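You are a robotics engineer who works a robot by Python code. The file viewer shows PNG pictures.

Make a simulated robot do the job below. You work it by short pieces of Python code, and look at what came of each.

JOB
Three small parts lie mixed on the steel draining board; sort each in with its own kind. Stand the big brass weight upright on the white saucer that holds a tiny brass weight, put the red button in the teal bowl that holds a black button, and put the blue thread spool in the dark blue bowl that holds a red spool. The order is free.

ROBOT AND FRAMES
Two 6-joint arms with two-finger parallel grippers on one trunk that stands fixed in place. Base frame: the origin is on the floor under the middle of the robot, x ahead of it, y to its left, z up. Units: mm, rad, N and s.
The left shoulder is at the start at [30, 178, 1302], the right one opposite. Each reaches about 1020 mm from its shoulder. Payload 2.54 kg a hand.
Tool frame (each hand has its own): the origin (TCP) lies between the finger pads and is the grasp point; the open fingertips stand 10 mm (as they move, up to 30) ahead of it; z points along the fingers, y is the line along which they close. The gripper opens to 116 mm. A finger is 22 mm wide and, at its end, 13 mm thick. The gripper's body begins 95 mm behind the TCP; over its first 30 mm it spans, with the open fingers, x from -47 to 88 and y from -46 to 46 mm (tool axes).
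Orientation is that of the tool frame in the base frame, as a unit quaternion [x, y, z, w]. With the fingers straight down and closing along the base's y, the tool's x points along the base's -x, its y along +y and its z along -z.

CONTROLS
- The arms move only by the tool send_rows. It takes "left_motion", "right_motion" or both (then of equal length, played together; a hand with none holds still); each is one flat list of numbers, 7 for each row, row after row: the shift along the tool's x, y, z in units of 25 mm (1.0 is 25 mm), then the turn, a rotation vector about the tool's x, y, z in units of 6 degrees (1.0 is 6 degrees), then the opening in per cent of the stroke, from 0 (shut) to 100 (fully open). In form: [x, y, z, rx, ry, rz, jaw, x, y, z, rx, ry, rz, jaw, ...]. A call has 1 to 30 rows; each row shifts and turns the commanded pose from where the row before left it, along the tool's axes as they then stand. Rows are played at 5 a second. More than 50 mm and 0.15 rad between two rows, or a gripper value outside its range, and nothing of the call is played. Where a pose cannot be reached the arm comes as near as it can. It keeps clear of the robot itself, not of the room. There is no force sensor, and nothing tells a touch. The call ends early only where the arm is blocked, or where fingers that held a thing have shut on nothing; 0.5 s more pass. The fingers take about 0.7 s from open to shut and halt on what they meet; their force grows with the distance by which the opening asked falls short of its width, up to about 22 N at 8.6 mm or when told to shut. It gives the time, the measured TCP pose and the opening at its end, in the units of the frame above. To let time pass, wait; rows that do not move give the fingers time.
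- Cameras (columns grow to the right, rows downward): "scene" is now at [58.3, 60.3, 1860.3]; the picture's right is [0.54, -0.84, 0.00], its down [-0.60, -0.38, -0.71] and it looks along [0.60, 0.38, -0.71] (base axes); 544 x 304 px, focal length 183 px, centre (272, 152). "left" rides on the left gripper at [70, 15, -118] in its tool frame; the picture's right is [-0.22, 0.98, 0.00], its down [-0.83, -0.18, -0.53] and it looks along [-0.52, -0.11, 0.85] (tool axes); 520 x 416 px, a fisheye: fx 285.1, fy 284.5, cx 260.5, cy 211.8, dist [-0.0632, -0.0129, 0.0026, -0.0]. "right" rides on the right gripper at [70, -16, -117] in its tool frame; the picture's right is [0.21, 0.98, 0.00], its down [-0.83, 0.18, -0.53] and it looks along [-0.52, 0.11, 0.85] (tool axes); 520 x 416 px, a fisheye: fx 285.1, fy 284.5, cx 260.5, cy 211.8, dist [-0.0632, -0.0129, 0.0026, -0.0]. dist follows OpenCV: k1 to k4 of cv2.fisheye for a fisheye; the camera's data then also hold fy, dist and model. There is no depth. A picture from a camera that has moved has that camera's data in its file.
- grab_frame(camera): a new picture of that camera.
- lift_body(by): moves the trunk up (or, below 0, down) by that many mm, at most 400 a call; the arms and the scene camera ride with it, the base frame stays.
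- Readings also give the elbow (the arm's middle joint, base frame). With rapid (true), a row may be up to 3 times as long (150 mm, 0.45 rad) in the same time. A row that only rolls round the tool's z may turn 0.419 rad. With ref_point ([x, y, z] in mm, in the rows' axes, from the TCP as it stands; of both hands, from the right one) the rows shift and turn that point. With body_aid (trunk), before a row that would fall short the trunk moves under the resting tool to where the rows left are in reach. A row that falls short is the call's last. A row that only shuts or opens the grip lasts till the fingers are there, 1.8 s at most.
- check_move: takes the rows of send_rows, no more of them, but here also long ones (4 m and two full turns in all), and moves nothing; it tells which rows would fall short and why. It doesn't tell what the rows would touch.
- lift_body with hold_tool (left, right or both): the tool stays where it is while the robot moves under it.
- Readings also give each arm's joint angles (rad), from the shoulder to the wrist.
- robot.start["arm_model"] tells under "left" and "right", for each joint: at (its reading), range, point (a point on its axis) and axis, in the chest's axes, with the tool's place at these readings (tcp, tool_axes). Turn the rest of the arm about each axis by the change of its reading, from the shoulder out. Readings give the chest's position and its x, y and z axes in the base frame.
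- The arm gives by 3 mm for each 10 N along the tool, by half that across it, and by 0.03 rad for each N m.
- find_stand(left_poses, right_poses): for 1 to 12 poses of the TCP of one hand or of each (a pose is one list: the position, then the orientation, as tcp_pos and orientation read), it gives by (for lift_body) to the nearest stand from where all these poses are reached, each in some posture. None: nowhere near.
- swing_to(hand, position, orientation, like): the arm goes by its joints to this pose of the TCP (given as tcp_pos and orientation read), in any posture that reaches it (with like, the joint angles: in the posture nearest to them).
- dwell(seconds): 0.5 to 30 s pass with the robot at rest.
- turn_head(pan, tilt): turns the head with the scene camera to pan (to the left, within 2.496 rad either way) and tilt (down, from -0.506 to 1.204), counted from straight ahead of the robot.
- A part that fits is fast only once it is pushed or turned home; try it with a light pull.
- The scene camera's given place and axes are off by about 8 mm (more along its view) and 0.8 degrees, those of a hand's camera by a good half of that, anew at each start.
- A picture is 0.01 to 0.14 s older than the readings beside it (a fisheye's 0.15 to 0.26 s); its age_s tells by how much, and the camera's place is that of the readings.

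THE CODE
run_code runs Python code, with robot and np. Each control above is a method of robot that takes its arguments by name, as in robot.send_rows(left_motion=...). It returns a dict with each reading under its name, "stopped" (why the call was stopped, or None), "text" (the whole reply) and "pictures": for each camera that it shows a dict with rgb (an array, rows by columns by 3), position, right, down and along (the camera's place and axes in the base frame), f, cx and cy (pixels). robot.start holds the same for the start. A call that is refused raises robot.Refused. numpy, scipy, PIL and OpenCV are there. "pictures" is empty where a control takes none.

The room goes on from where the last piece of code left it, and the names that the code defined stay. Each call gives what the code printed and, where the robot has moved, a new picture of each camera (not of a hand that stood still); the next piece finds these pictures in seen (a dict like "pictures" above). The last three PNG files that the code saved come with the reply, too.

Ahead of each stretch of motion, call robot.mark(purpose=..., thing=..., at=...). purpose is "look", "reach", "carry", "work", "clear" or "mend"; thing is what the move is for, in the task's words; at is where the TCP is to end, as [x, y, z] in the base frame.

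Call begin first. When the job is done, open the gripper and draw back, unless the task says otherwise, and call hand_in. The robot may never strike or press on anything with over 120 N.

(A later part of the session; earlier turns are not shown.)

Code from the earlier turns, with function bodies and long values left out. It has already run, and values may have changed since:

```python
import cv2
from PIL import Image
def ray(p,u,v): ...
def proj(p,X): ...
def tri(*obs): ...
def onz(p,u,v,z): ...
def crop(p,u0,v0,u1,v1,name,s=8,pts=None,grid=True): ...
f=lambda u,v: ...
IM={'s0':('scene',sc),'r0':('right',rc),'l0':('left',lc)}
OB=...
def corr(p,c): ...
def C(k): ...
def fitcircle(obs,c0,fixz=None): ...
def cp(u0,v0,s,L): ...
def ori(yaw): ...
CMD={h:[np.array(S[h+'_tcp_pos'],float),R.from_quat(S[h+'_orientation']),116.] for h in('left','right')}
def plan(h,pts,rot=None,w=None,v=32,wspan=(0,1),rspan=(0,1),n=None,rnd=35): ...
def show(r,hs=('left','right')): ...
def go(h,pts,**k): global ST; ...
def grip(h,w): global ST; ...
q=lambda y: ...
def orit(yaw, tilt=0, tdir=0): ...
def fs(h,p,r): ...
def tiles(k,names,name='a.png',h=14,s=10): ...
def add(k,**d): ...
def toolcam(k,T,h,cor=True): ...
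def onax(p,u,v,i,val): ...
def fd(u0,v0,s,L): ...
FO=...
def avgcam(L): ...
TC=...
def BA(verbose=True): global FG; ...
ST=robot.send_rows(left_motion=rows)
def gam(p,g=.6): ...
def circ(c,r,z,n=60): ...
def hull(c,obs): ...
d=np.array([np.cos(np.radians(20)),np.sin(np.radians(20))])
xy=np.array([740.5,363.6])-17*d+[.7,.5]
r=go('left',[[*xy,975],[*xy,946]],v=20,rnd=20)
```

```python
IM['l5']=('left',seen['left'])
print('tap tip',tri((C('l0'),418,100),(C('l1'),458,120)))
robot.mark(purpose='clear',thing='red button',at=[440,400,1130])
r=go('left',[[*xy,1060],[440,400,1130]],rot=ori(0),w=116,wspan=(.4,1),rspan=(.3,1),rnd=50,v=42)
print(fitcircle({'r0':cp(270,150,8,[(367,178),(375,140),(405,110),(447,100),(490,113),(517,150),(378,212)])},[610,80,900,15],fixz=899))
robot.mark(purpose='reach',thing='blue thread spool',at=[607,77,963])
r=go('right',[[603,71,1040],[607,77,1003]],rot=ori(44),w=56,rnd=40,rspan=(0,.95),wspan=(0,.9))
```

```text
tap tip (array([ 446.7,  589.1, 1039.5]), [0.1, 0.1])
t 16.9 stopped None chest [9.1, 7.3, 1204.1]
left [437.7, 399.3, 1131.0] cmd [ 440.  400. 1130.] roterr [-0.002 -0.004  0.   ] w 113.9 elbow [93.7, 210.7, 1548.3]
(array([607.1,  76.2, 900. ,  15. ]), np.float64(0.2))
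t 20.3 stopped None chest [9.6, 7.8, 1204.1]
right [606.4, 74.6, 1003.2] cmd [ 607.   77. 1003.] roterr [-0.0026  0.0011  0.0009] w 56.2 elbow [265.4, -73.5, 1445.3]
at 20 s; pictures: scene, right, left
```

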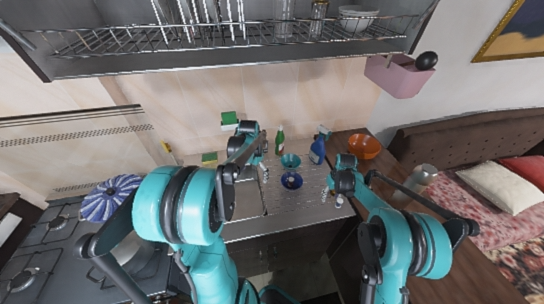

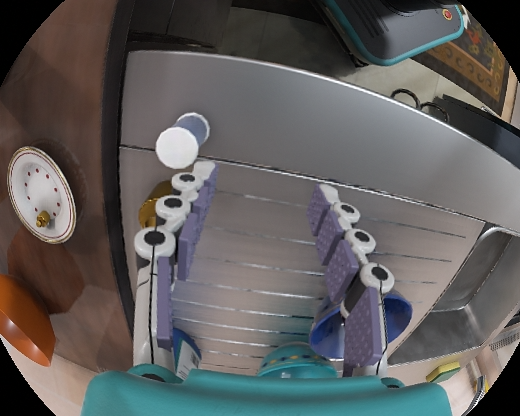

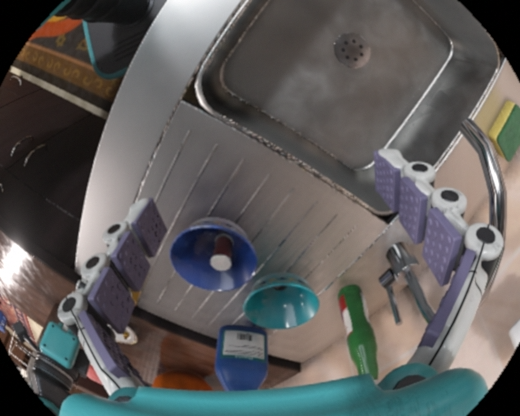

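```python
IM['r6']=('right',seen['right']);IM['l6']=('left',seen['left']);IM['s6']=('scene',seen['scene']);T6=dict(ST)
tiles('r6',['tiny','dotA','dotB','cfr','cornF','wknob','bluetop','redtop'],'a.png',h=18,s=8);crop(seen['right'],125,100,405,300,'b.png',6)
a=np.hstack([IM['s1'][1]['rgb'][150:225,275:370],seen['scene']['rgb'][150:225,275:370]]);Image.fromarray(cv2.resize(a,None,fx=8,fy=8,interpolation=cv2.INTER_CUBIC)).save('c.png')
print(onz(C('r6'),177,147,945.5))
```

```text
[643.7  28.  945.5]
at 20 s; pictures: a.png, b.png, c.png
```

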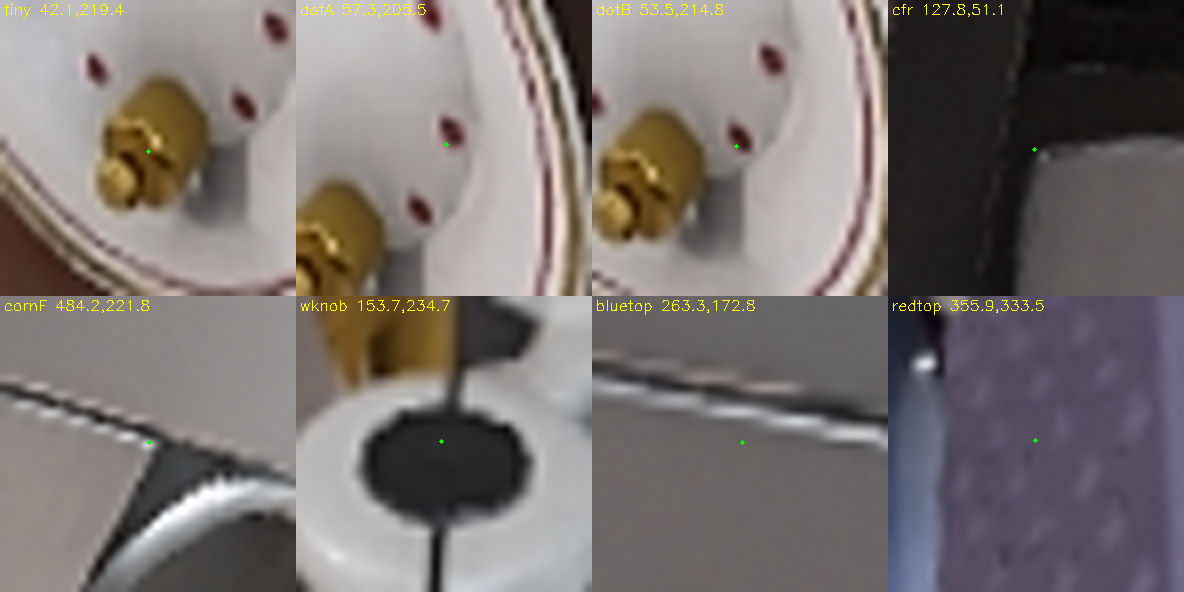

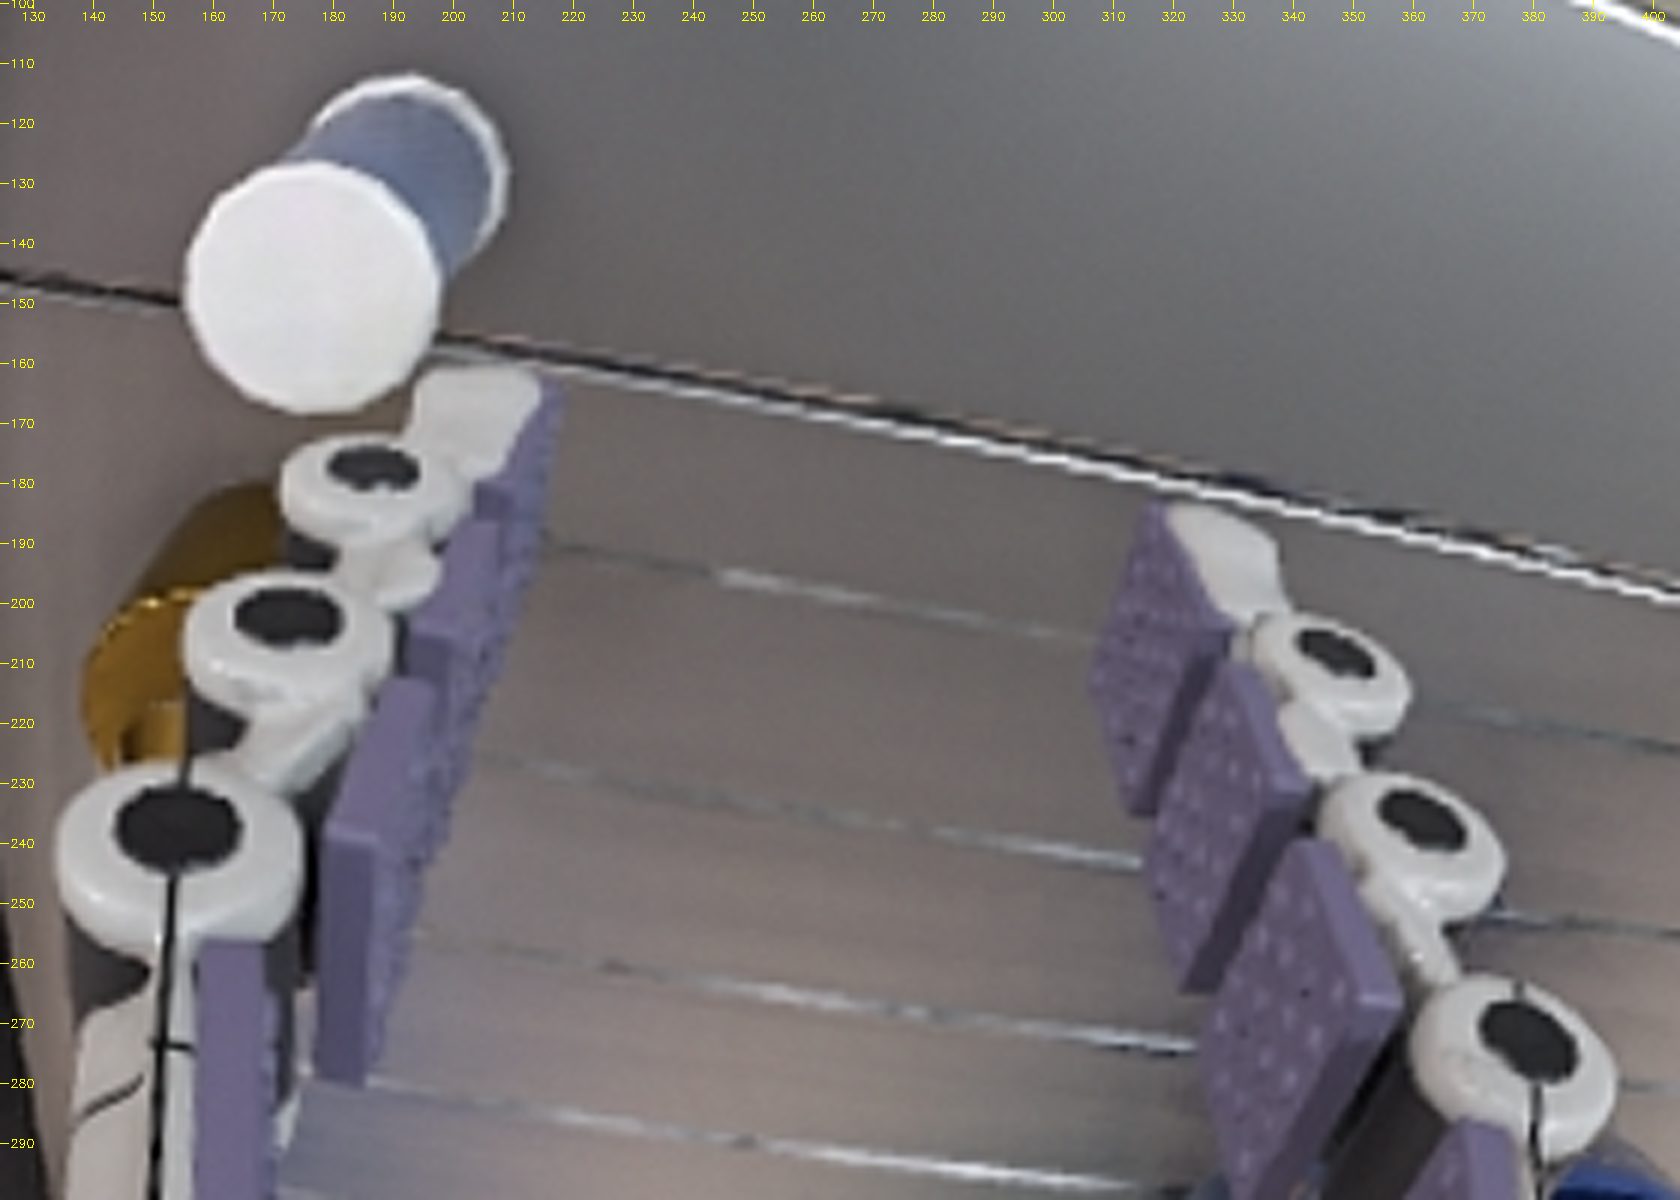

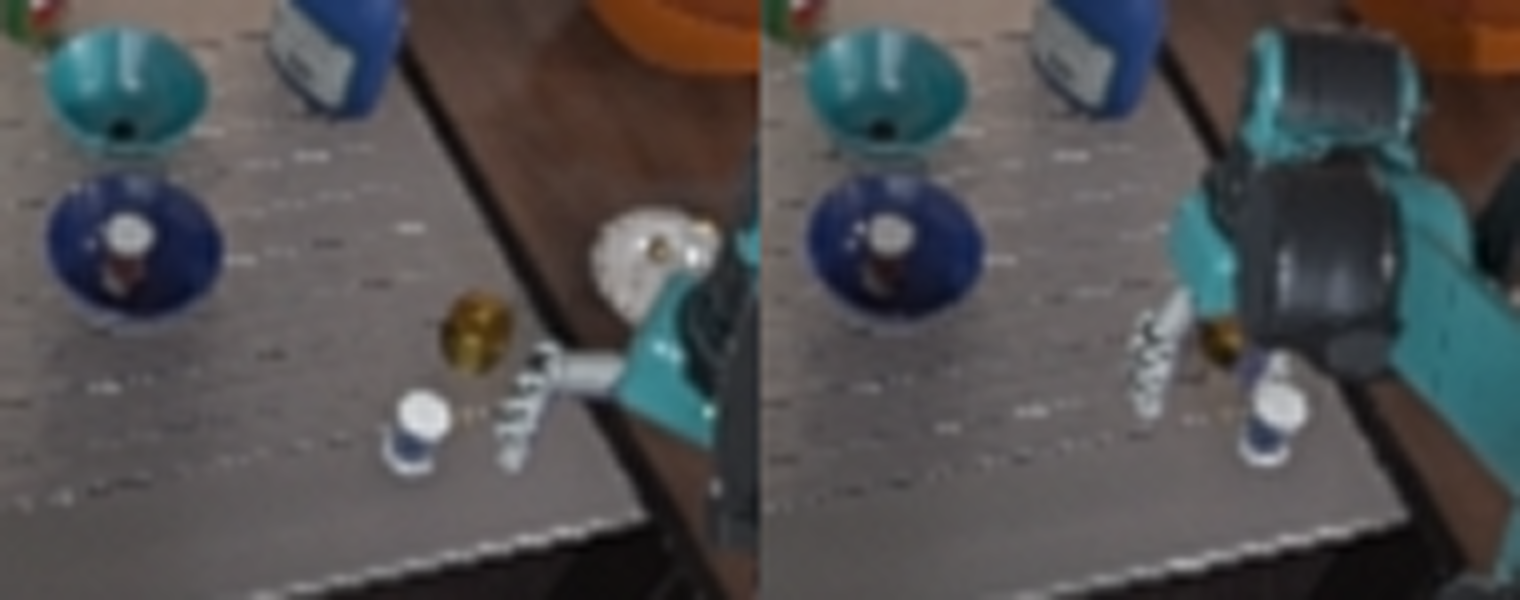

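```python
add('r6',dotA=(57.9,204),dotB=(53.9,213.8),cfr=(128.3,51.4),cornF=(485.5,221.3))
FO.append(('right',56.2,fd(125,100,6,[(565,382),None,(1152,502),(1087,683),(373,467),(288,617),(179,829),(1336,653),(1423,820),(1528,1040)])))
del OB['bluetop']
PT,z0=BA()
top={'r6':cp(125,100,6,[(184,280),(205,210),(260,168),(320,160),(380,180),(425,228),(441,290),(420,360),(370,403),(310,414),(245,395),(200,345)])}
base={'r6':cp(125,100,6,[(312,122),(355,85),(410,73),(465,90),(500,130),(510,175),(497,225)])}
print('base',fitcircle(base,[644,28,900,15],fixz=z0+1))
for z in (940,943,946,949):print(z,fitcircle(top,[644,28,900,15],fixz=z))
g=robot.grab_frame(camera='right')['pictures']['right']
def blob(p):
    m=p['rgb'][120:170,150:200].min(2)>205;return np.argwhere(m).mean(0)
print(blob(g),blob(IM['r6'][1]))
```

```text
left 115.9 [[0.4, -0.7], [-0.6, -0.2], [-0.0, 0.3], [0.7, 1.2], [0.2, -0.2], [-0.1, -0.3], [-0.3, 0.6], [0.0, 0.1], [-0.0, 0.1], [-0.4, -0.0]]
right 115.9 [[0.2, -0.0], [-0.9, 1.2], [-0.5, -0.5], [0.4, 0.0], [0.2, -0.0], [-0.2, -0.0], [-0.2, -0.1], [0.3, -0.2], [-0.1, -0.0], [-0.1, -0.2]]
left 42.1 [[1.0, -0.5], [-0.7, -0.1], [-0.6, 0.4], [-0.1, 0.1], [-0.0, 0.0], [0.0, -0.1], [0.2, 0.1], [0.1, 0.0], [0.0, -0.2]]
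right 56.2 [[-0.2, 0.1], [-0.3, -0.6], [0.3, -1.0], [0.3, 0.3], [0.2, 0.2], [-0.1, 0.0], [0.1, -0.1], [-0.0, 0.0], [-0.2, 0.1]]
scene [ 0.5723 -0.3091 -9.1493  0.0018 -0.0016 -0.0067]
right [-2.1858 -3.0895 -4.1527  0.006   0.001   0.003 ]
left [-0.672   1.1925  7.5351 -0.0041 -0.0049  0.009 ]
z0 896.3 1.5 finger [10.5  0.6 11.6 13.  26.2 11.5 13.6 50.3 11.7 14.1 74.6 10.  28.4 29.7] [116, 56, 42]
button [543.7 388.7 899.9] [0.8 0.5 1.5] {'r0': [-0.2, -0.1], 'l0': [0.3, 0.1], 's0': [-0.0, 0.1], 'r1': [0.1, -0.0], 'l1': [0.1, 0.1], 'l2': [-0.1, 0.0], 'l3': [0.0, -0.1]}
redtop [623.7 297.7 950.7] [0.8 0.5 1.3] {'r0': [-0.1, -0.1], 'l0': [0.2, -0.2], 's0': [-0.1, -0.3], 'r1': [-0.2, 0.1], 'l1': [-0.1, -0.3], 'l2': [0.1, 0.2], 'l3': [-0.1, 0.0]}
drain [390.1 572.  749.9] [1.  1.2 2.4] {'r0': [0.4, -0.2], 'l0': [-0.0, -0.1], 's0': [-0.0, 0.5], 'l1': [-0.0, 0.1], 'l2': [-0.1, 0.6], 'l3': [0.1, -0.2]}
cornF [403.5 305.  896.4] [0.7 0.6 1.4] {'r0': [0.1, -0.0], 'l0': [-0.0, 0.2], 's0': [0.4, 0.2], 'r1': [0.4, -0.6], 'l1': [0.1, 0.1], 'r6': [-0.4, 0.1]}
cornB [657.6 557.8 896.8] [1.3 1.3 1.6] {'r0': [-0.1, 0.2], 'l0': [-0.6, 0.3], 's0': [-0.1, -0.4], 'r1': [-0.2, 0.5], 'l2': [0.2, -0.6], 'l3': [0.1, 0.0]}
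tiny [826.2 -14.  935.1] [1.5 0.8 1.8] {'r0': [0.0, 0.1], 'l0': [-0.0, -0.0], 's0': [0.3, 0.0], 'r1': [0.0, -0.0], 'l1': [-0.0, -0.1], 'l2': [0.0, -0.0]}
cfr [647.5 -65.6 894.9] [1.  0.7 1.8] {'r0': [0.1, 0.0], 's0': [-0.3, 0.1], 'r1': [-0.0, 0.4], 'r6': [0.1, -0.2]}
wknob [704.6  69.  951.7] [1.2 0.7 1.7] {'r0': [0.3, -0.1], 'l0': [0.0, -0.1], 'r1': [-0.3, 0.1]}
dotA [795.3  -9.4 928.8] [1.6 0.7 1.8] {'r0': [-0.2, -0.1], 'l0': [-0.1, -0.0], 'r1': [-0.0, -0.3], 'l1': [0.0, -0.1], 'r6': [-0.0, 0.3]}
dotB [811.4  -6.6 928.9] [1.6 0.7 1.8] {'r0': [-0.0, -0.0], 'l0': [-0.1, 0.1], 'r1': [0.0, -0.1], 'l1': [0.0, 0.2], 'r6': [0.1, 0.0]}
black [740.4 363.  903.9] [1.8 0.7 3.5] {'l0': [0.4, -0.0], 's0': [-0.0, -0.1], 'l4': [-0.1, -0.0]}
base (array([644.5,  27.8, 900. ,  15.1]), np.float64(0.2))
940 (array([ 647.1,   28.4, 2007.1,   15.9]), np.float64(0.3))
943 (array([645.7,  28.1, 899.9,  15.6]), np.float64(0.3))
946 (array([644.4,  27.8, 900. ,  15.4]), np.float64(0.3))
949 (array([643. ,  27.5, 900. ,  15.1]), np.float64(0.3))
[12.33333333 21.89583333] [26.41930251 26.08840227]
at 20 s; pictures: none, as the robot has not moved
```

```python
a=np.hstack([IM['r6'][1]['rgb'][100:190,140:230],g['rgb'][100:190,140:230]]);Image.fromarray(cv2.resize(a,None,fx=6,fy=6,interpolation=cv2.INTER_CUBIC)).save('c.png')
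print(IM['r6'][1]['rgb'][147,177],g['rgb'][147,177])
```

```text
[219 219 221] [196 195 196]
at 20 s; pictures: c.png
```

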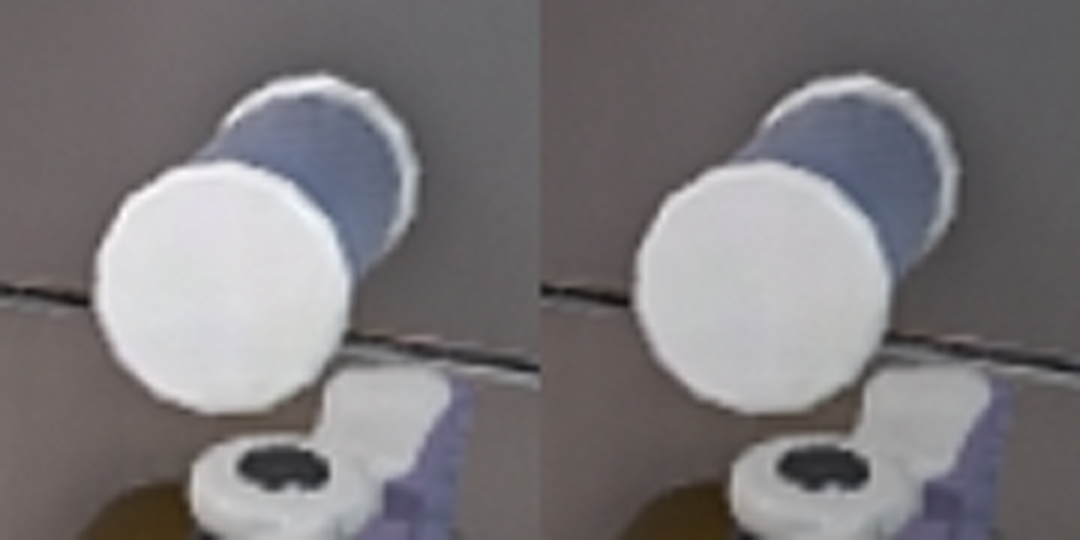

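```python
def tcpcam(p,h):
    B=np.stack([p['right'],p['down'],p['along']],1);t=TC[h];Bt=np.stack([t['right'],t['down'],t['along']],1)
    Rm=B@np.linalg.inv(Bt);return (p['position']-Rm@t['position']).round(1),Rm
print(tcpcam(g,'right')[0])
off=np.array([607,77,1003])-tcpcam(g,'right')[0];off[2]=0;print(off)
tg=np.array([644.5,27.8,962])+off*.7
robot.mark(purpose='reach',thing='blue thread spool',at=[644.5,27.8,962])
r=go('right',[[tg[0],tg[1],1003],tg],rnd=20,v=24)
```

```text
[ 605.2   75.  1002.2]
[1.8 2.  0. ]
t 22.1 stopped None chest [9.6, 7.7, 1204.1]
right [644.6, 27.4, 961.6] cmd [645.8  29.2 962. ] roterr [-0.0026  0.0011  0.0009] w 56.2 elbow [298.2, -89.1, 1414.7]
at 22 s; pictures: scene, right
```

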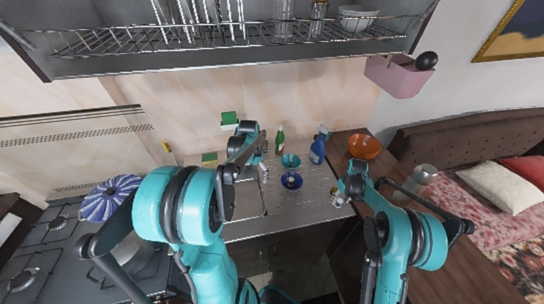

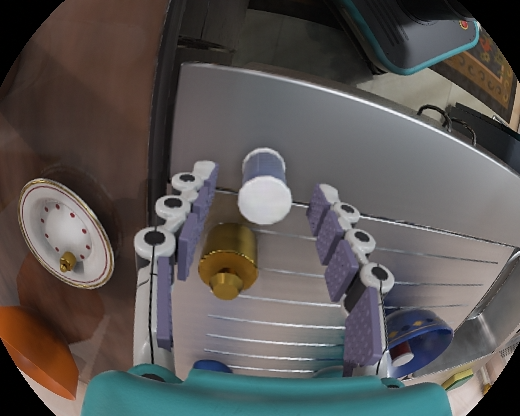

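```python
IM['r7']=('right',seen['right']);T7=dict(ST)
print(onz(C('r7'),264.7,200.3,947),tcpcam(seen['right'],'right')[0])
grip('right',[44,34,27,23,23])
IM['r8']=('right',robot.grab_frame(camera='right')['pictures']['right'])
crop(IM['r7'][1],185,140,305,310,'a.png',6);crop(IM['r7'][1],10,170,125,300,'b.png',8);crop(IM['r8'][1],205,135,325,245,'c.png',8)
```

```text
[644.1  28.2 947. ] [644.3  28.6 961.1]
t 23.9 stopped None chest [9.4, 7.6, 1204.1]
right [644.5, 27.5, 962.0] cmd [645.8  29.2 962. ] roterr [-0.0022 -0.0052  0.0027] w 29.7 elbow [296.6, -87.2, 1415.9]
at 24 s; pictures: scene, right, a.png, b.png, c.png
```

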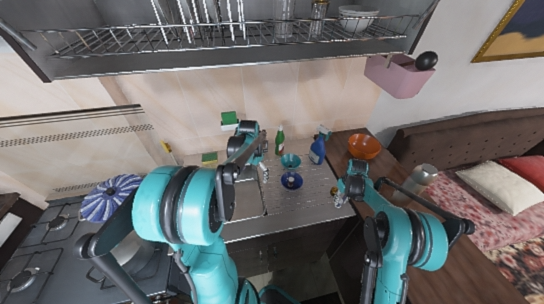

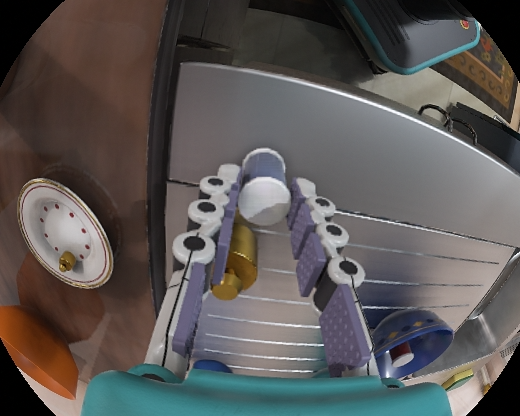

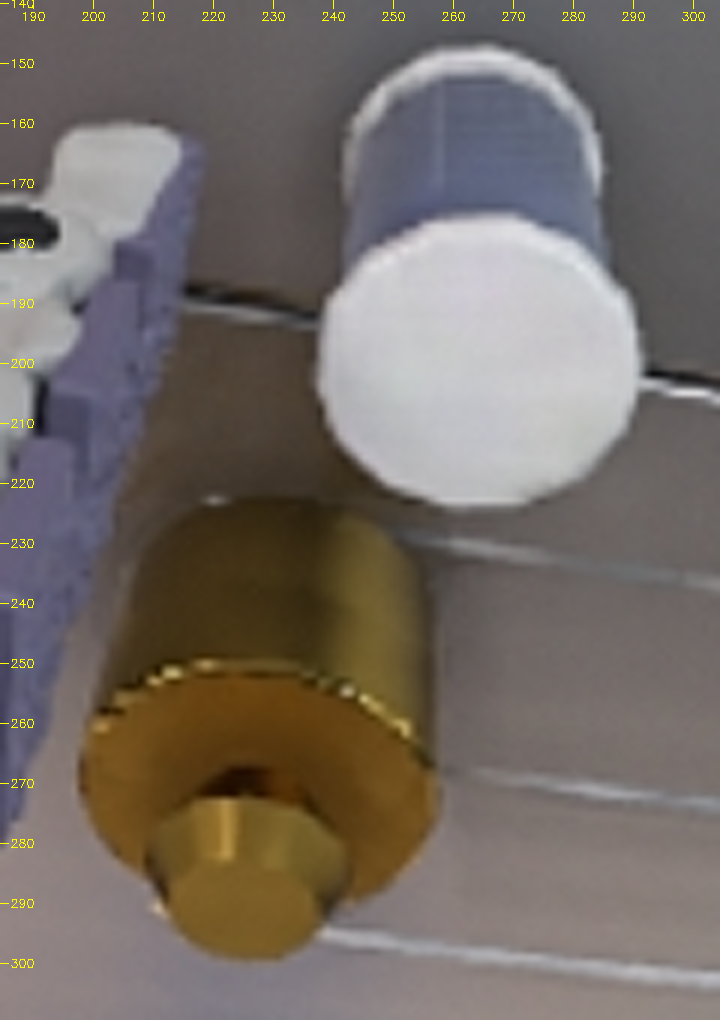

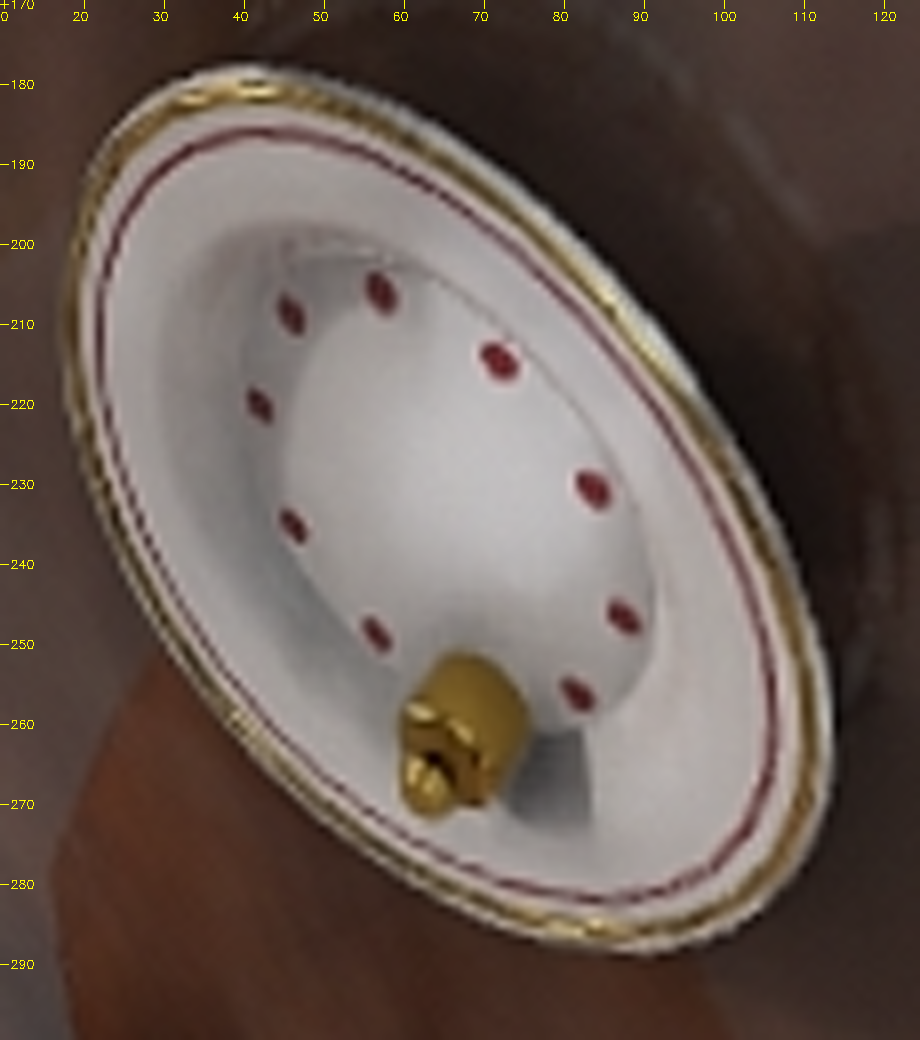

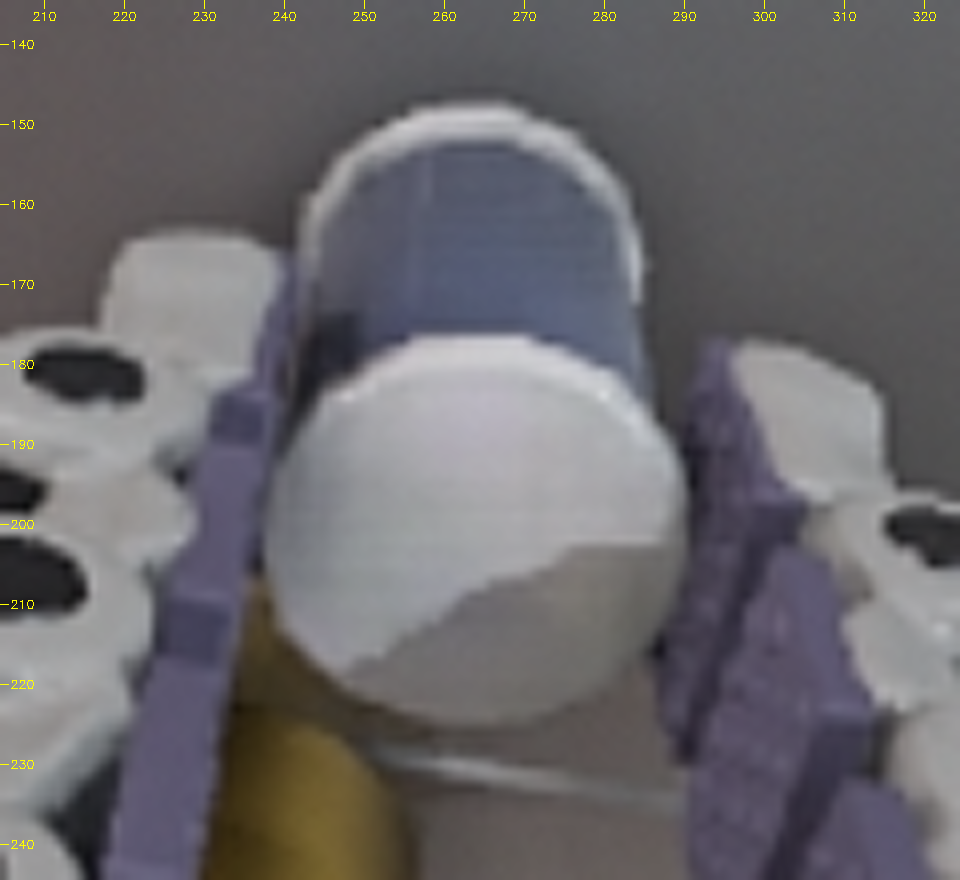

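```python
d44=np.array([np.cos(np.radians(44)),np.sin(np.radians(44))])
xy=np.array([624,297.7])-33*d44+[1.2,1.2];print(xy)
pts=[[tg[0],tg[1],1050],[*xy,1055],[*xy,1028]]
rows,_=plan('right',pts,rnd=50);t=robot.check_move(right_motion=rows)['text'];print(t)
if t.startswith('every'):
    robot.mark(purpose='carry',thing='blue thread spool',at=[601,275,974])
    r=go('right',pts,rnd=50)
```

```text
[601.46178659 275.97627377]
every row is in reach
t 27.6 stopped None chest [9.1, 8.7, 1203.3]
right [600.7, 273.9, 1027.8] cmd [ 601.5  276.  1028. ] roterr [ 0.0045 -0.0004  0.0027] w 29.7 elbow [269.2, 11.4, 1379.1]
at 28 s; pictures: scene, right
```

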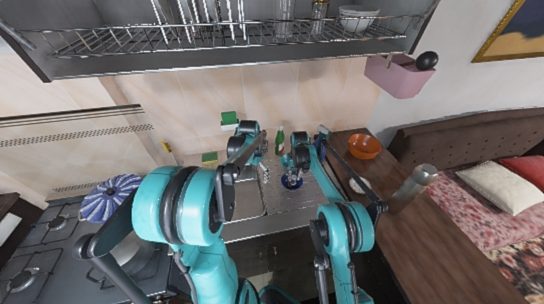

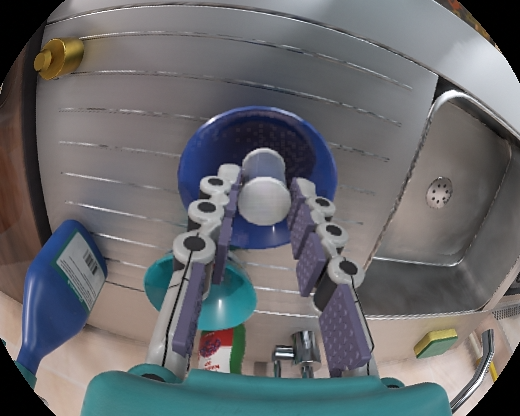

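```python
IM['r9']=('right',seen['right']);T9=dict(ST)
IM['l9']=('left',robot.grab_frame(camera='left')['pictures']['left'])
p9=tcpcam(seen['right'],'right')[0];print(p9)
crop(gam(C('l9')),150,205,280,330,'a.png',8,pts=circ((623.7,297.7),15,951,24)+circ(p9[:2],15,p9[2]-64.5,24)+circ((616,289.7),61,956.6))
crop(gam(C('r9')),165,95,350,260,'b.png',6,pts=circ((623.7,297.7),15,951,24)+circ((616,289.7),61,956.6)+circ((616,289.7),26,901))
tiles('r9',['wknob','drain','cornF','cornB'],'c.png',h=18,s=8)
```

```text
[ 599.8  273.9 1027.5]
at 28 s; pictures: a.png, b.png, c.png
```

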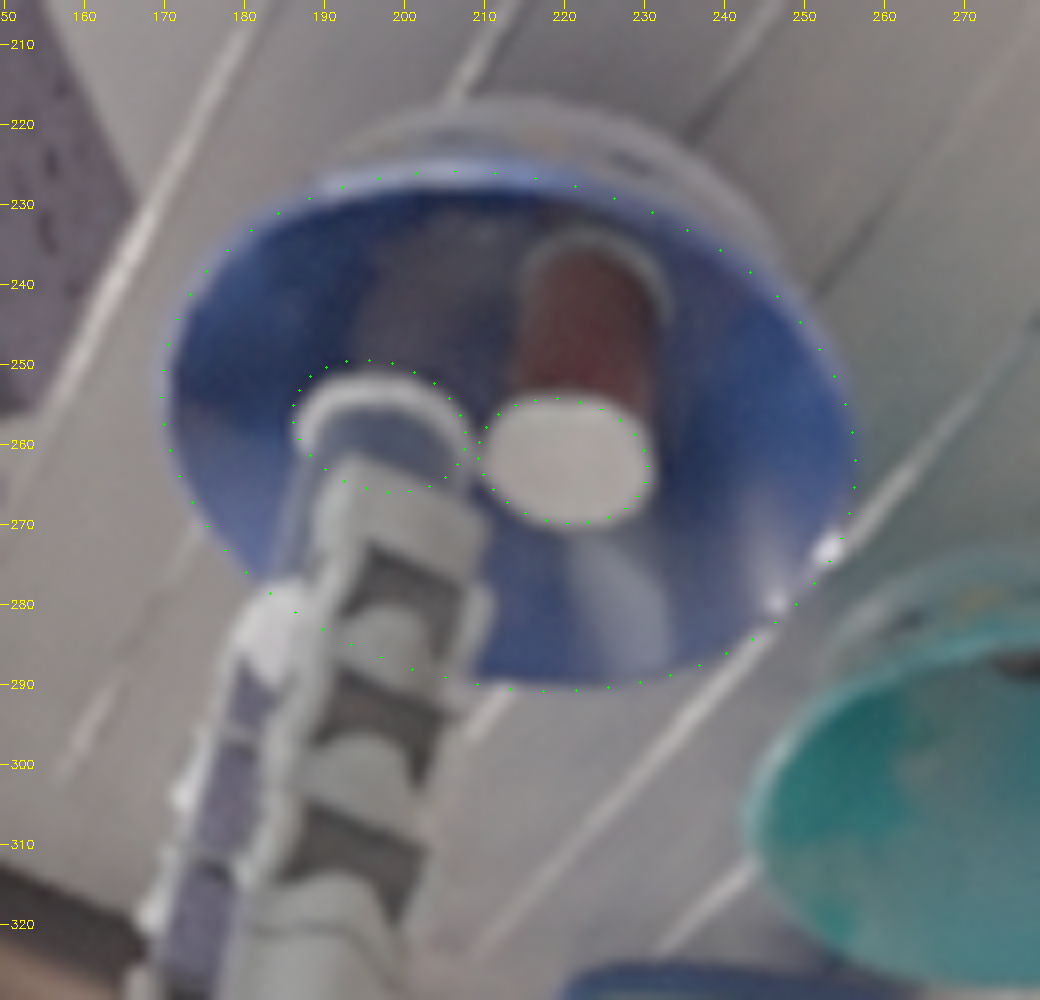

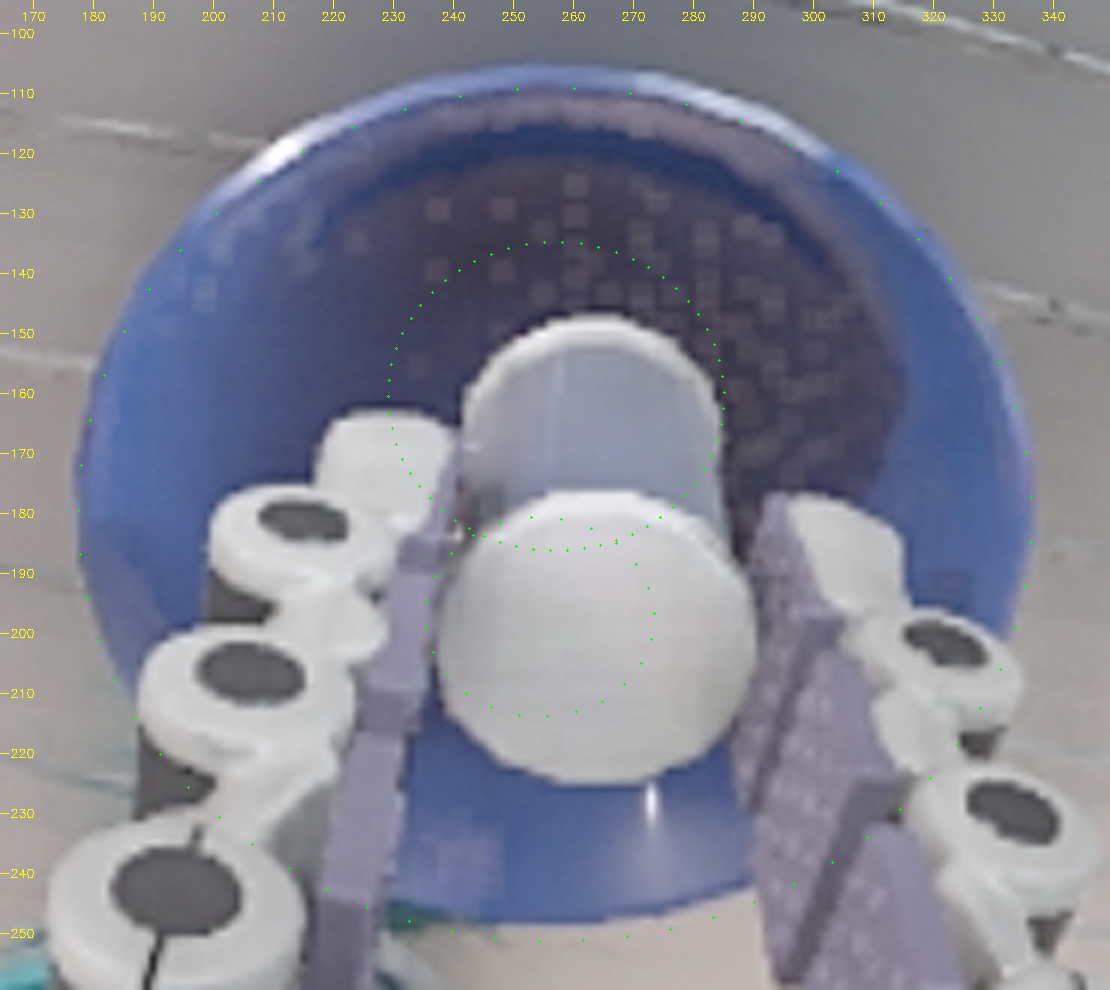

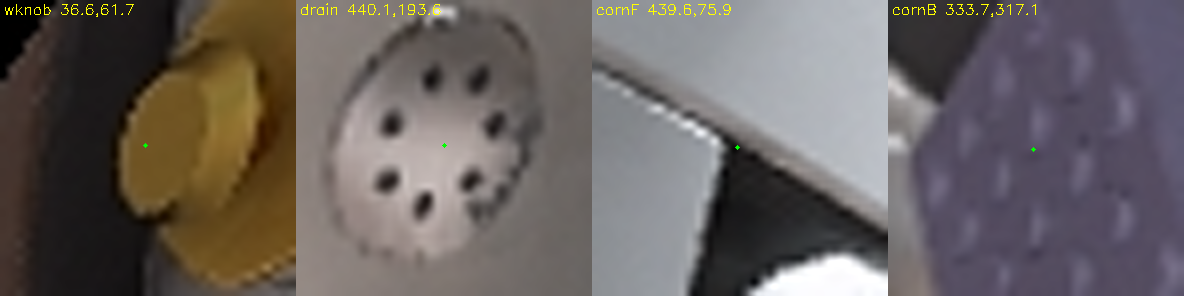

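```python
add('r9',wknob=(38.6,61.3),drain=(439.5,192.9),cornF=(438,75))
add('l9',redtop=(220.4,262))
add('r7',wknob=(225.3,291.3),dotA=cp(10,170,8,[(624,617)])[0],dotB=cp(10,170,8,[(577,694)])[0])
for i,(a,b) in enumerate([((240,260.6),(593,489)),((230.6,258),(499,361)),((221.2,259.8),(381,294)),((216,265.1),(291,315)),((216.7,272),(260,406)),((222.7,277.8),(293,526)),((231.3,279.9),(377,634))]):
    OB[f'd{i}']={'r0':a,'r7':cp(10,170,8,[b])[0]}
PT,z0=BA()
hb={'l9':cp(150,205,8,[(294,430),(310,395),(340,376),(380,372),(420,382),(455,410),(470,440)]),'r9':cp(165,95,6,[(462,410),(485,365),(535,325),(595,313),(655,327),(700,370),(720,420)])}
print(fitcircle(hb,[600,274,963,15]))
print(fitcircle({'l9':cp(150,205,8,[(478,452),(500,410),(560,392),(620,410),(654,465),(635,515),(580,530),(515,510)])},[624,298,951,15],fixz=PT['redtop'][2]-1))
print(fitcircle({'r9':cp(165,95,6,[(74,480),(115,320),(240,160),(400,82),(550,64),(720,90),(880,175),(1000,330),(1036,490),(1020,630),(560,922),(700,903),(115,660)])},[616,290,951,60],fixz=956))
```

```text
left 115.9 [[0.5, -0.7], [-0.6, -0.2], [-0.0, 0.2], [0.7, 1.2], [0.2, -0.1], [-0.1, -0.3], [-0.4, 0.6], [0.0, 0.1], [-0.0, 0.1], [-0.3, 0.0]]
right 115.9 [[0.3, 0.0], [-0.9, 1.2], [-0.6, -0.6], [0.4, 0.0], [0.2, -0.0], [-0.2, -0.0], [-0.2, -0.1], [0.3, -0.2], [-0.1, -0.1], [-0.1, -0.2]]
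left 42.1 [[1.0, -0.5], [-0.7, -0.1], [-0.5, 0.4], [-0.1, 0.2], [-0.0, 0.0], [0.0, -0.1], [0.2, 0.1], [0.2, 0.0], [0.0, -0.2]]
right 56.2 [[-0.2, 0.1], [-0.3, -0.5], [0.4, -1.0], [0.3, 0.3], [0.2, 0.2], [-0.1, 0.0], [0.1, -0.1], [-0.1, 0.0], [-0.2, 0.1]]
scene [ 0.6915 -0.3141 -9.1848  0.0014 -0.0018 -0.0066]
right [-2.1175 -2.8694 -4.348   0.0075  0.0005  0.0033]
left [-0.6219  1.3524  7.4024 -0.0029 -0.0054  0.0089]
z0 896.0 1.5 finger [10.5  0.7 11.6 13.  26.4 11.5 13.7 50.4 11.6 14.1 74.7 10.  28.4 29.8] [116, 56, 42]
button [543.4 388.7 899.7] [0.7 0.5 1.4] {'r0': [-0.2, -0.0], 'l0': [0.3, 0.1], 's0': [-0.0, 0.1], 'r1': [0.1, 0.0], 'l1': [0.1, 0.1], 'l2': [-0.1, 0.0], 'l3': [0.0, -0.1]}
redtop [623.4 297.8 950.5] [0.7 0.5 1.2] {'r0': [-0.0, -0.0], 'l0': [0.2, -0.2], 's0': [-0.1, -0.4], 'r1': [-0.1, 0.2], 'l1': [-0.1, -0.4], 'l2': [0.1, 0.1], 'l3': [-0.1, -0.0], 'l9': [-0.1, 0.0]}
drain [389.5 572.3 749.2] [0.9 1.2 2.1] {'r0': [0.3, -0.2], 'l0': [-0.0, -0.1], 's0': [-0.1, 0.5], 'l1': [-0.0, 0.1], 'l2': [-0.1, 0.6], 'l3': [0.0, -0.2], 'r9': [0.1, 0.0]}
cornF [403.3 304.8 896. ] [0.7 0.5 1.2] {'r0': [-0.1, -0.0], 'l0': [-0.1, 0.3], 's0': [0.4, 0.2], 'r1': [0.2, -0.6], 'l1': [0.1, 0.2], 'r6': [-0.5, 0.0], 'r9': [0.4, 0.1]}
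cornB [657.3 557.8 896.4] [1.2 1.3 1.5] {'r0': [-0.1, 0.3], 'l0': [-0.7, 0.3], 's0': [-0.0, -0.4], 'r1': [-0.1, 0.6], 'l2': [0.2, -0.6], 'l3': [0.1, 0.0]}
tiny [825.8 -14.  934.7] [1.4 0.7 1.6] {'r0': [0.0, 0.1], 'l0': [-0.0, -0.0], 's0': [0.3, 0.0], 'r1': [0.0, 0.0], 'l1': [-0.0, -0.1], 'l2': [0.0, -0.0]}
cfr [647.1 -65.6 894.8] [0.9 0.6 1.8] {'r0': [0.1, -0.0], 's0': [-0.3, 0.1], 'r1': [-0.1, 0.4], 'r6': [0.1, -0.2]}
wknob [704.1  69.4 951.2] [0.8 0.6 1.3] {'r0': [0.5, -0.2], 'l0': [0.1, -0.3], 'r1': [0.0, -0.1], 'r9': [-0.5, 0.0], 'r7': [-0.1, -0.1]}
dotA [794.9  -9.4 928.3] [1.4 0.6 1.6] {'r0': [-0.2, -0.2], 'l0': [-0.1, -0.0], 'r1': [-0.0, -0.3], 'l1': [0.0, -0.1], 'r6': [0.1, 0.2], 'r7': [-0.1, 0.2]}
dotB [811.1  -6.6 928.4] [1.4 0.6 1.6] {'r0': [-0.1, -0.0], 'l0': [-0.1, 0.1], 'r1': [-0.0, -0.1], 'l1': [0.0, 0.2], 'r6': [0.1, 0.0], 'r7': [0.1, 0.0]}
black [740.6 363.  902.9] [1.8 0.7 3.5] {'l0': [0.3, -0.0], 's0': [0.0, -0.1], 'l4': [-0.1, -0.0]}
d0 [783.5 -21.4 928.1] [4.7 0.8 4.4] {'r0': [-0.1, -0.0], 'r7': [0.0, 0.0]}
d1 [781.6 -37.8 927.6] [4.6 0.6 4.4] {'r0': [-0.1, -0.0], 'r7': [0.0, 0.0]}
d2 [790.2 -52.6 927. ] [4.3 0.7 3.9] {'r0': [0.1, 0.1], 'r7': [-0.0, -0.1]}
d3 [803.9 -59.8 928.2] [4.1 0.8 3.6] {'r0': [0.2, 0.2], 'r7': [-0.0, -0.1]}
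d4 [820.  -56.9 928.5] [4.1 0.7 3.4] {'r0': [0.1, 0.1], 'r7': [-0.0, -0.1]}
d5 [832.7 -45.  927.8] [4.2 0.7 3.3] {'r0': [-0.1, -0.1], 'r7': [0.0, 0.1]}
d6 [834.  -28.6 928.2] [4.2 0.7 3.4] {'r0': [0.1, 0.0], 'r7': [-0.0, -0.0]}
(array([600.7, 274.5, 964.7,  15.2]), np.float64(0.5))
(array([ 624.8,  297.9, 4478.8,   16.3]), np.float64(0.9))
(array([ 614.1,  287.1, -220.1,   61.2]), np.float64(1.1))
at 28 s; pictures: none, as the robot has not moved
```

```python
r=go('right',[[*xy,1000],[*(xy+1.0*d44),974]],v=14,rnd=10)
IM['r10']=('right',robot.grab_frame(camera='right')['pictures']['right']);IM['l10']=('left',robot.grab_frame(camera='left')['pictures']['left'])
p9=tcpcam(IM['r10'][1],'right')[0];print(p9)
crop(gam(C('l10')),150,205,280,330,'a.png',8,pts=circ((623.7,297.7),15,951,24)+circ(p9[:2],15,p9[2]-63,24)+circ((616,289.7),61,956.6))
crop(IM['r10'][1],205,135,325,275,'c.png',8)
```

```text
t 29.1 stopped None chest [9.0, 8.7, 1203.3]
right [600.5, 276.9, 973.2] cmd [602.2 276.7 974. ] roterr [0.0019 0.0007 0.0009] w 29.7 elbow [279.1, 21.0, 1354.2]
[600.9 275.9 973.8]
at 29 s; pictures: scene, right, a.png, c.png
```

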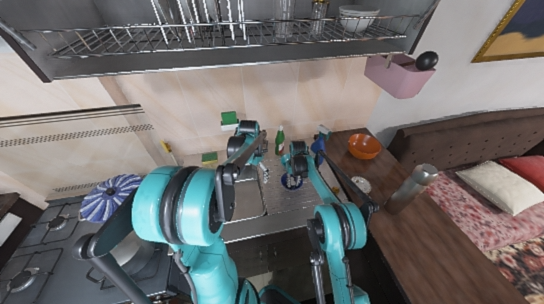

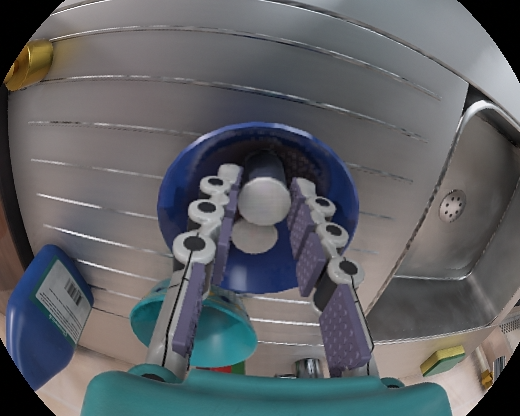

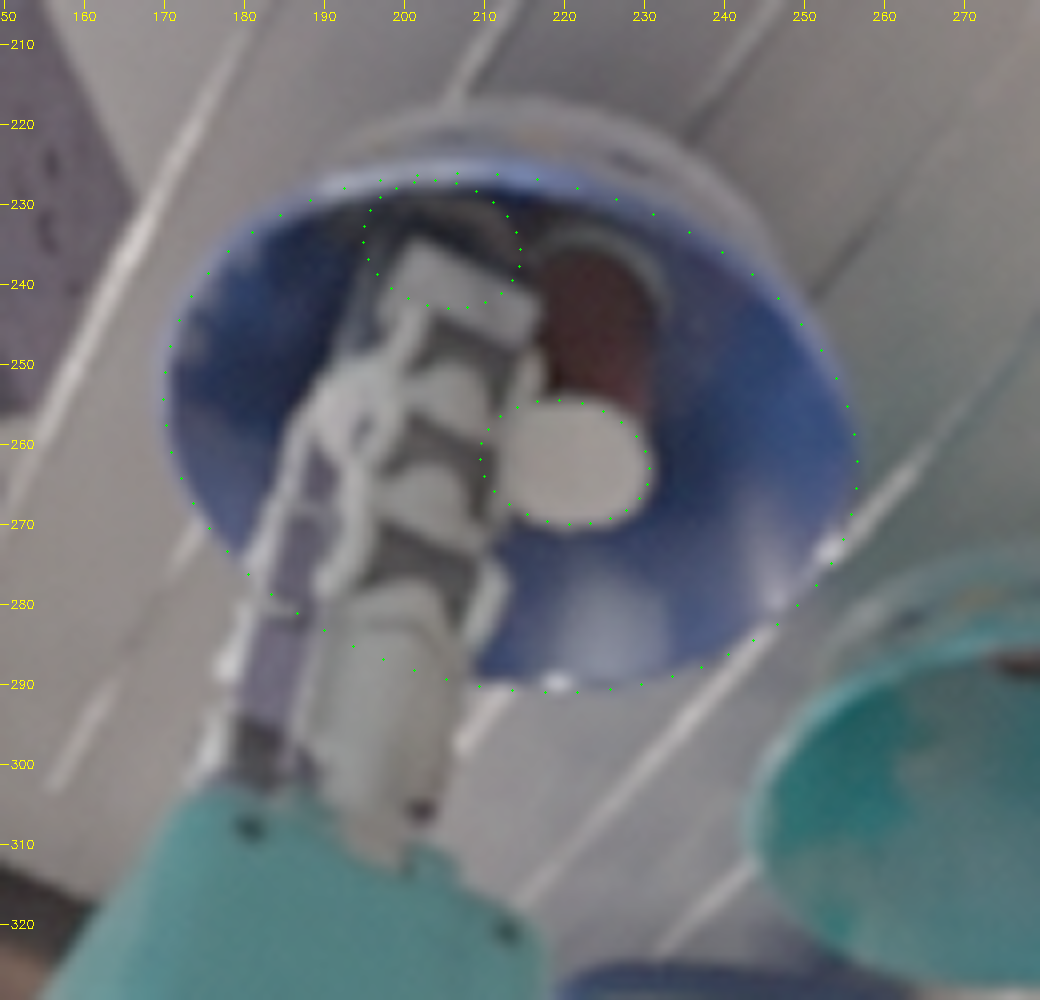

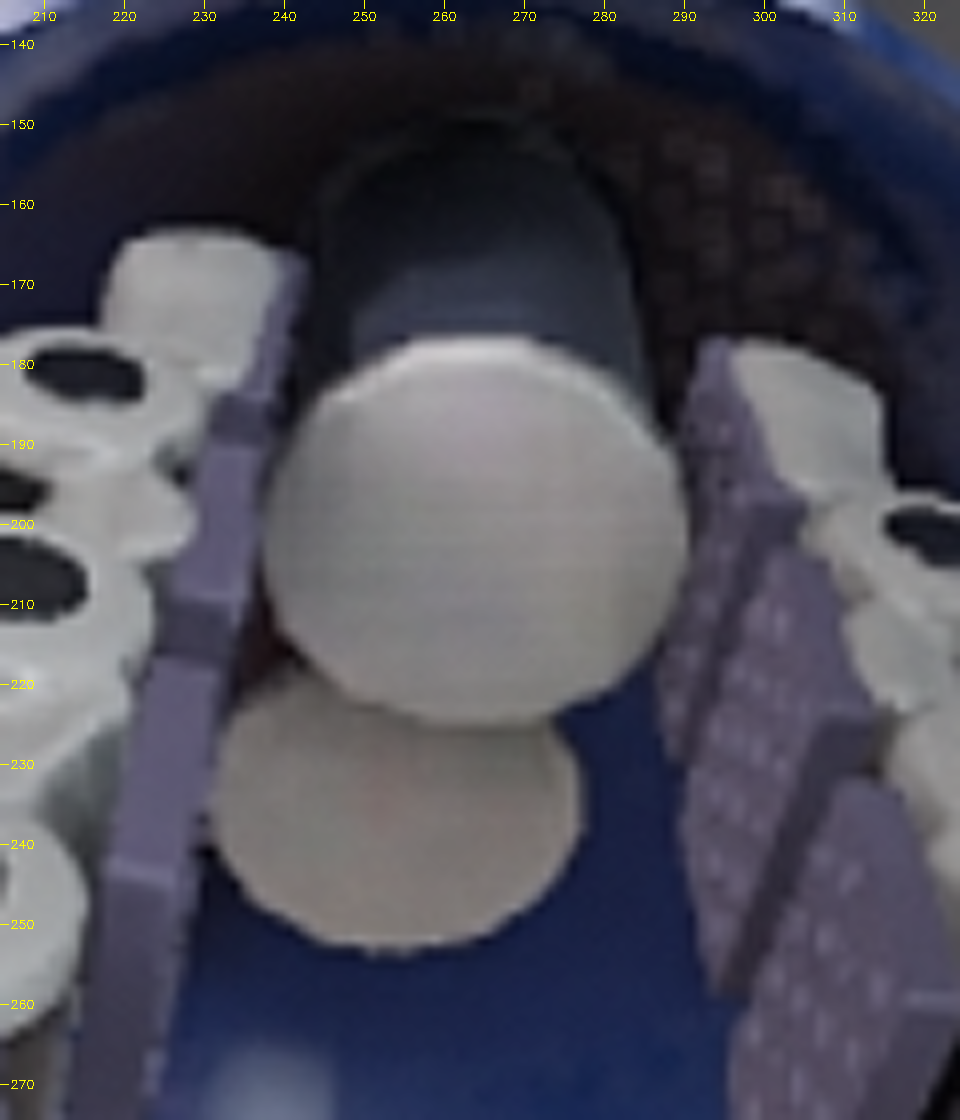

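```python
rows,end=plan('right',[[*(xy+1.0*d44),971.5]],n=2)
ST=robot.send_rows(right_motion=rows);CMD['right']=end;show(ST,('right',))
robot.mark(purpose='clear',thing='blue thread spool',at=[601,276,1040])
grip('right',[28,32,36,40])
IM['r11']=('right',robot.grab_frame(camera='right')['pictures']['right']);IM['l11']=('left',robot.grab_frame(camera='left')['pictures']['left'])
crop(gam(C('l11')),150,205,280,330,'a.png',8,pts=circ((623.7,297.7),15,951,24)+circ((616,289.7),61,956.6))
crop(gam(IM['r11'][1]),205,135,325,275,'c.png',8)
```

```text
t 29.9 stopped None chest [8.7, 8.6, 1203.3]
right [601.8, 276.5, 973.0] cmd [602.2 276.7 971.5] roterr [ 0.0045 -0.0004  0.0009] w 29.7 elbow [280.7, 19.2, 1356.3]
t 31.3 stopped None chest [9.0, 8.7, 1203.3]
right [600.4, 275.8, 971.9] cmd [602.2 276.7 971.5] roterr [0.0019 0.0007 0.0009] w 40.2 elbow [280.7, 19.2, 1356.3]
at 31 s; pictures: scene, right, a.png, c.png
```

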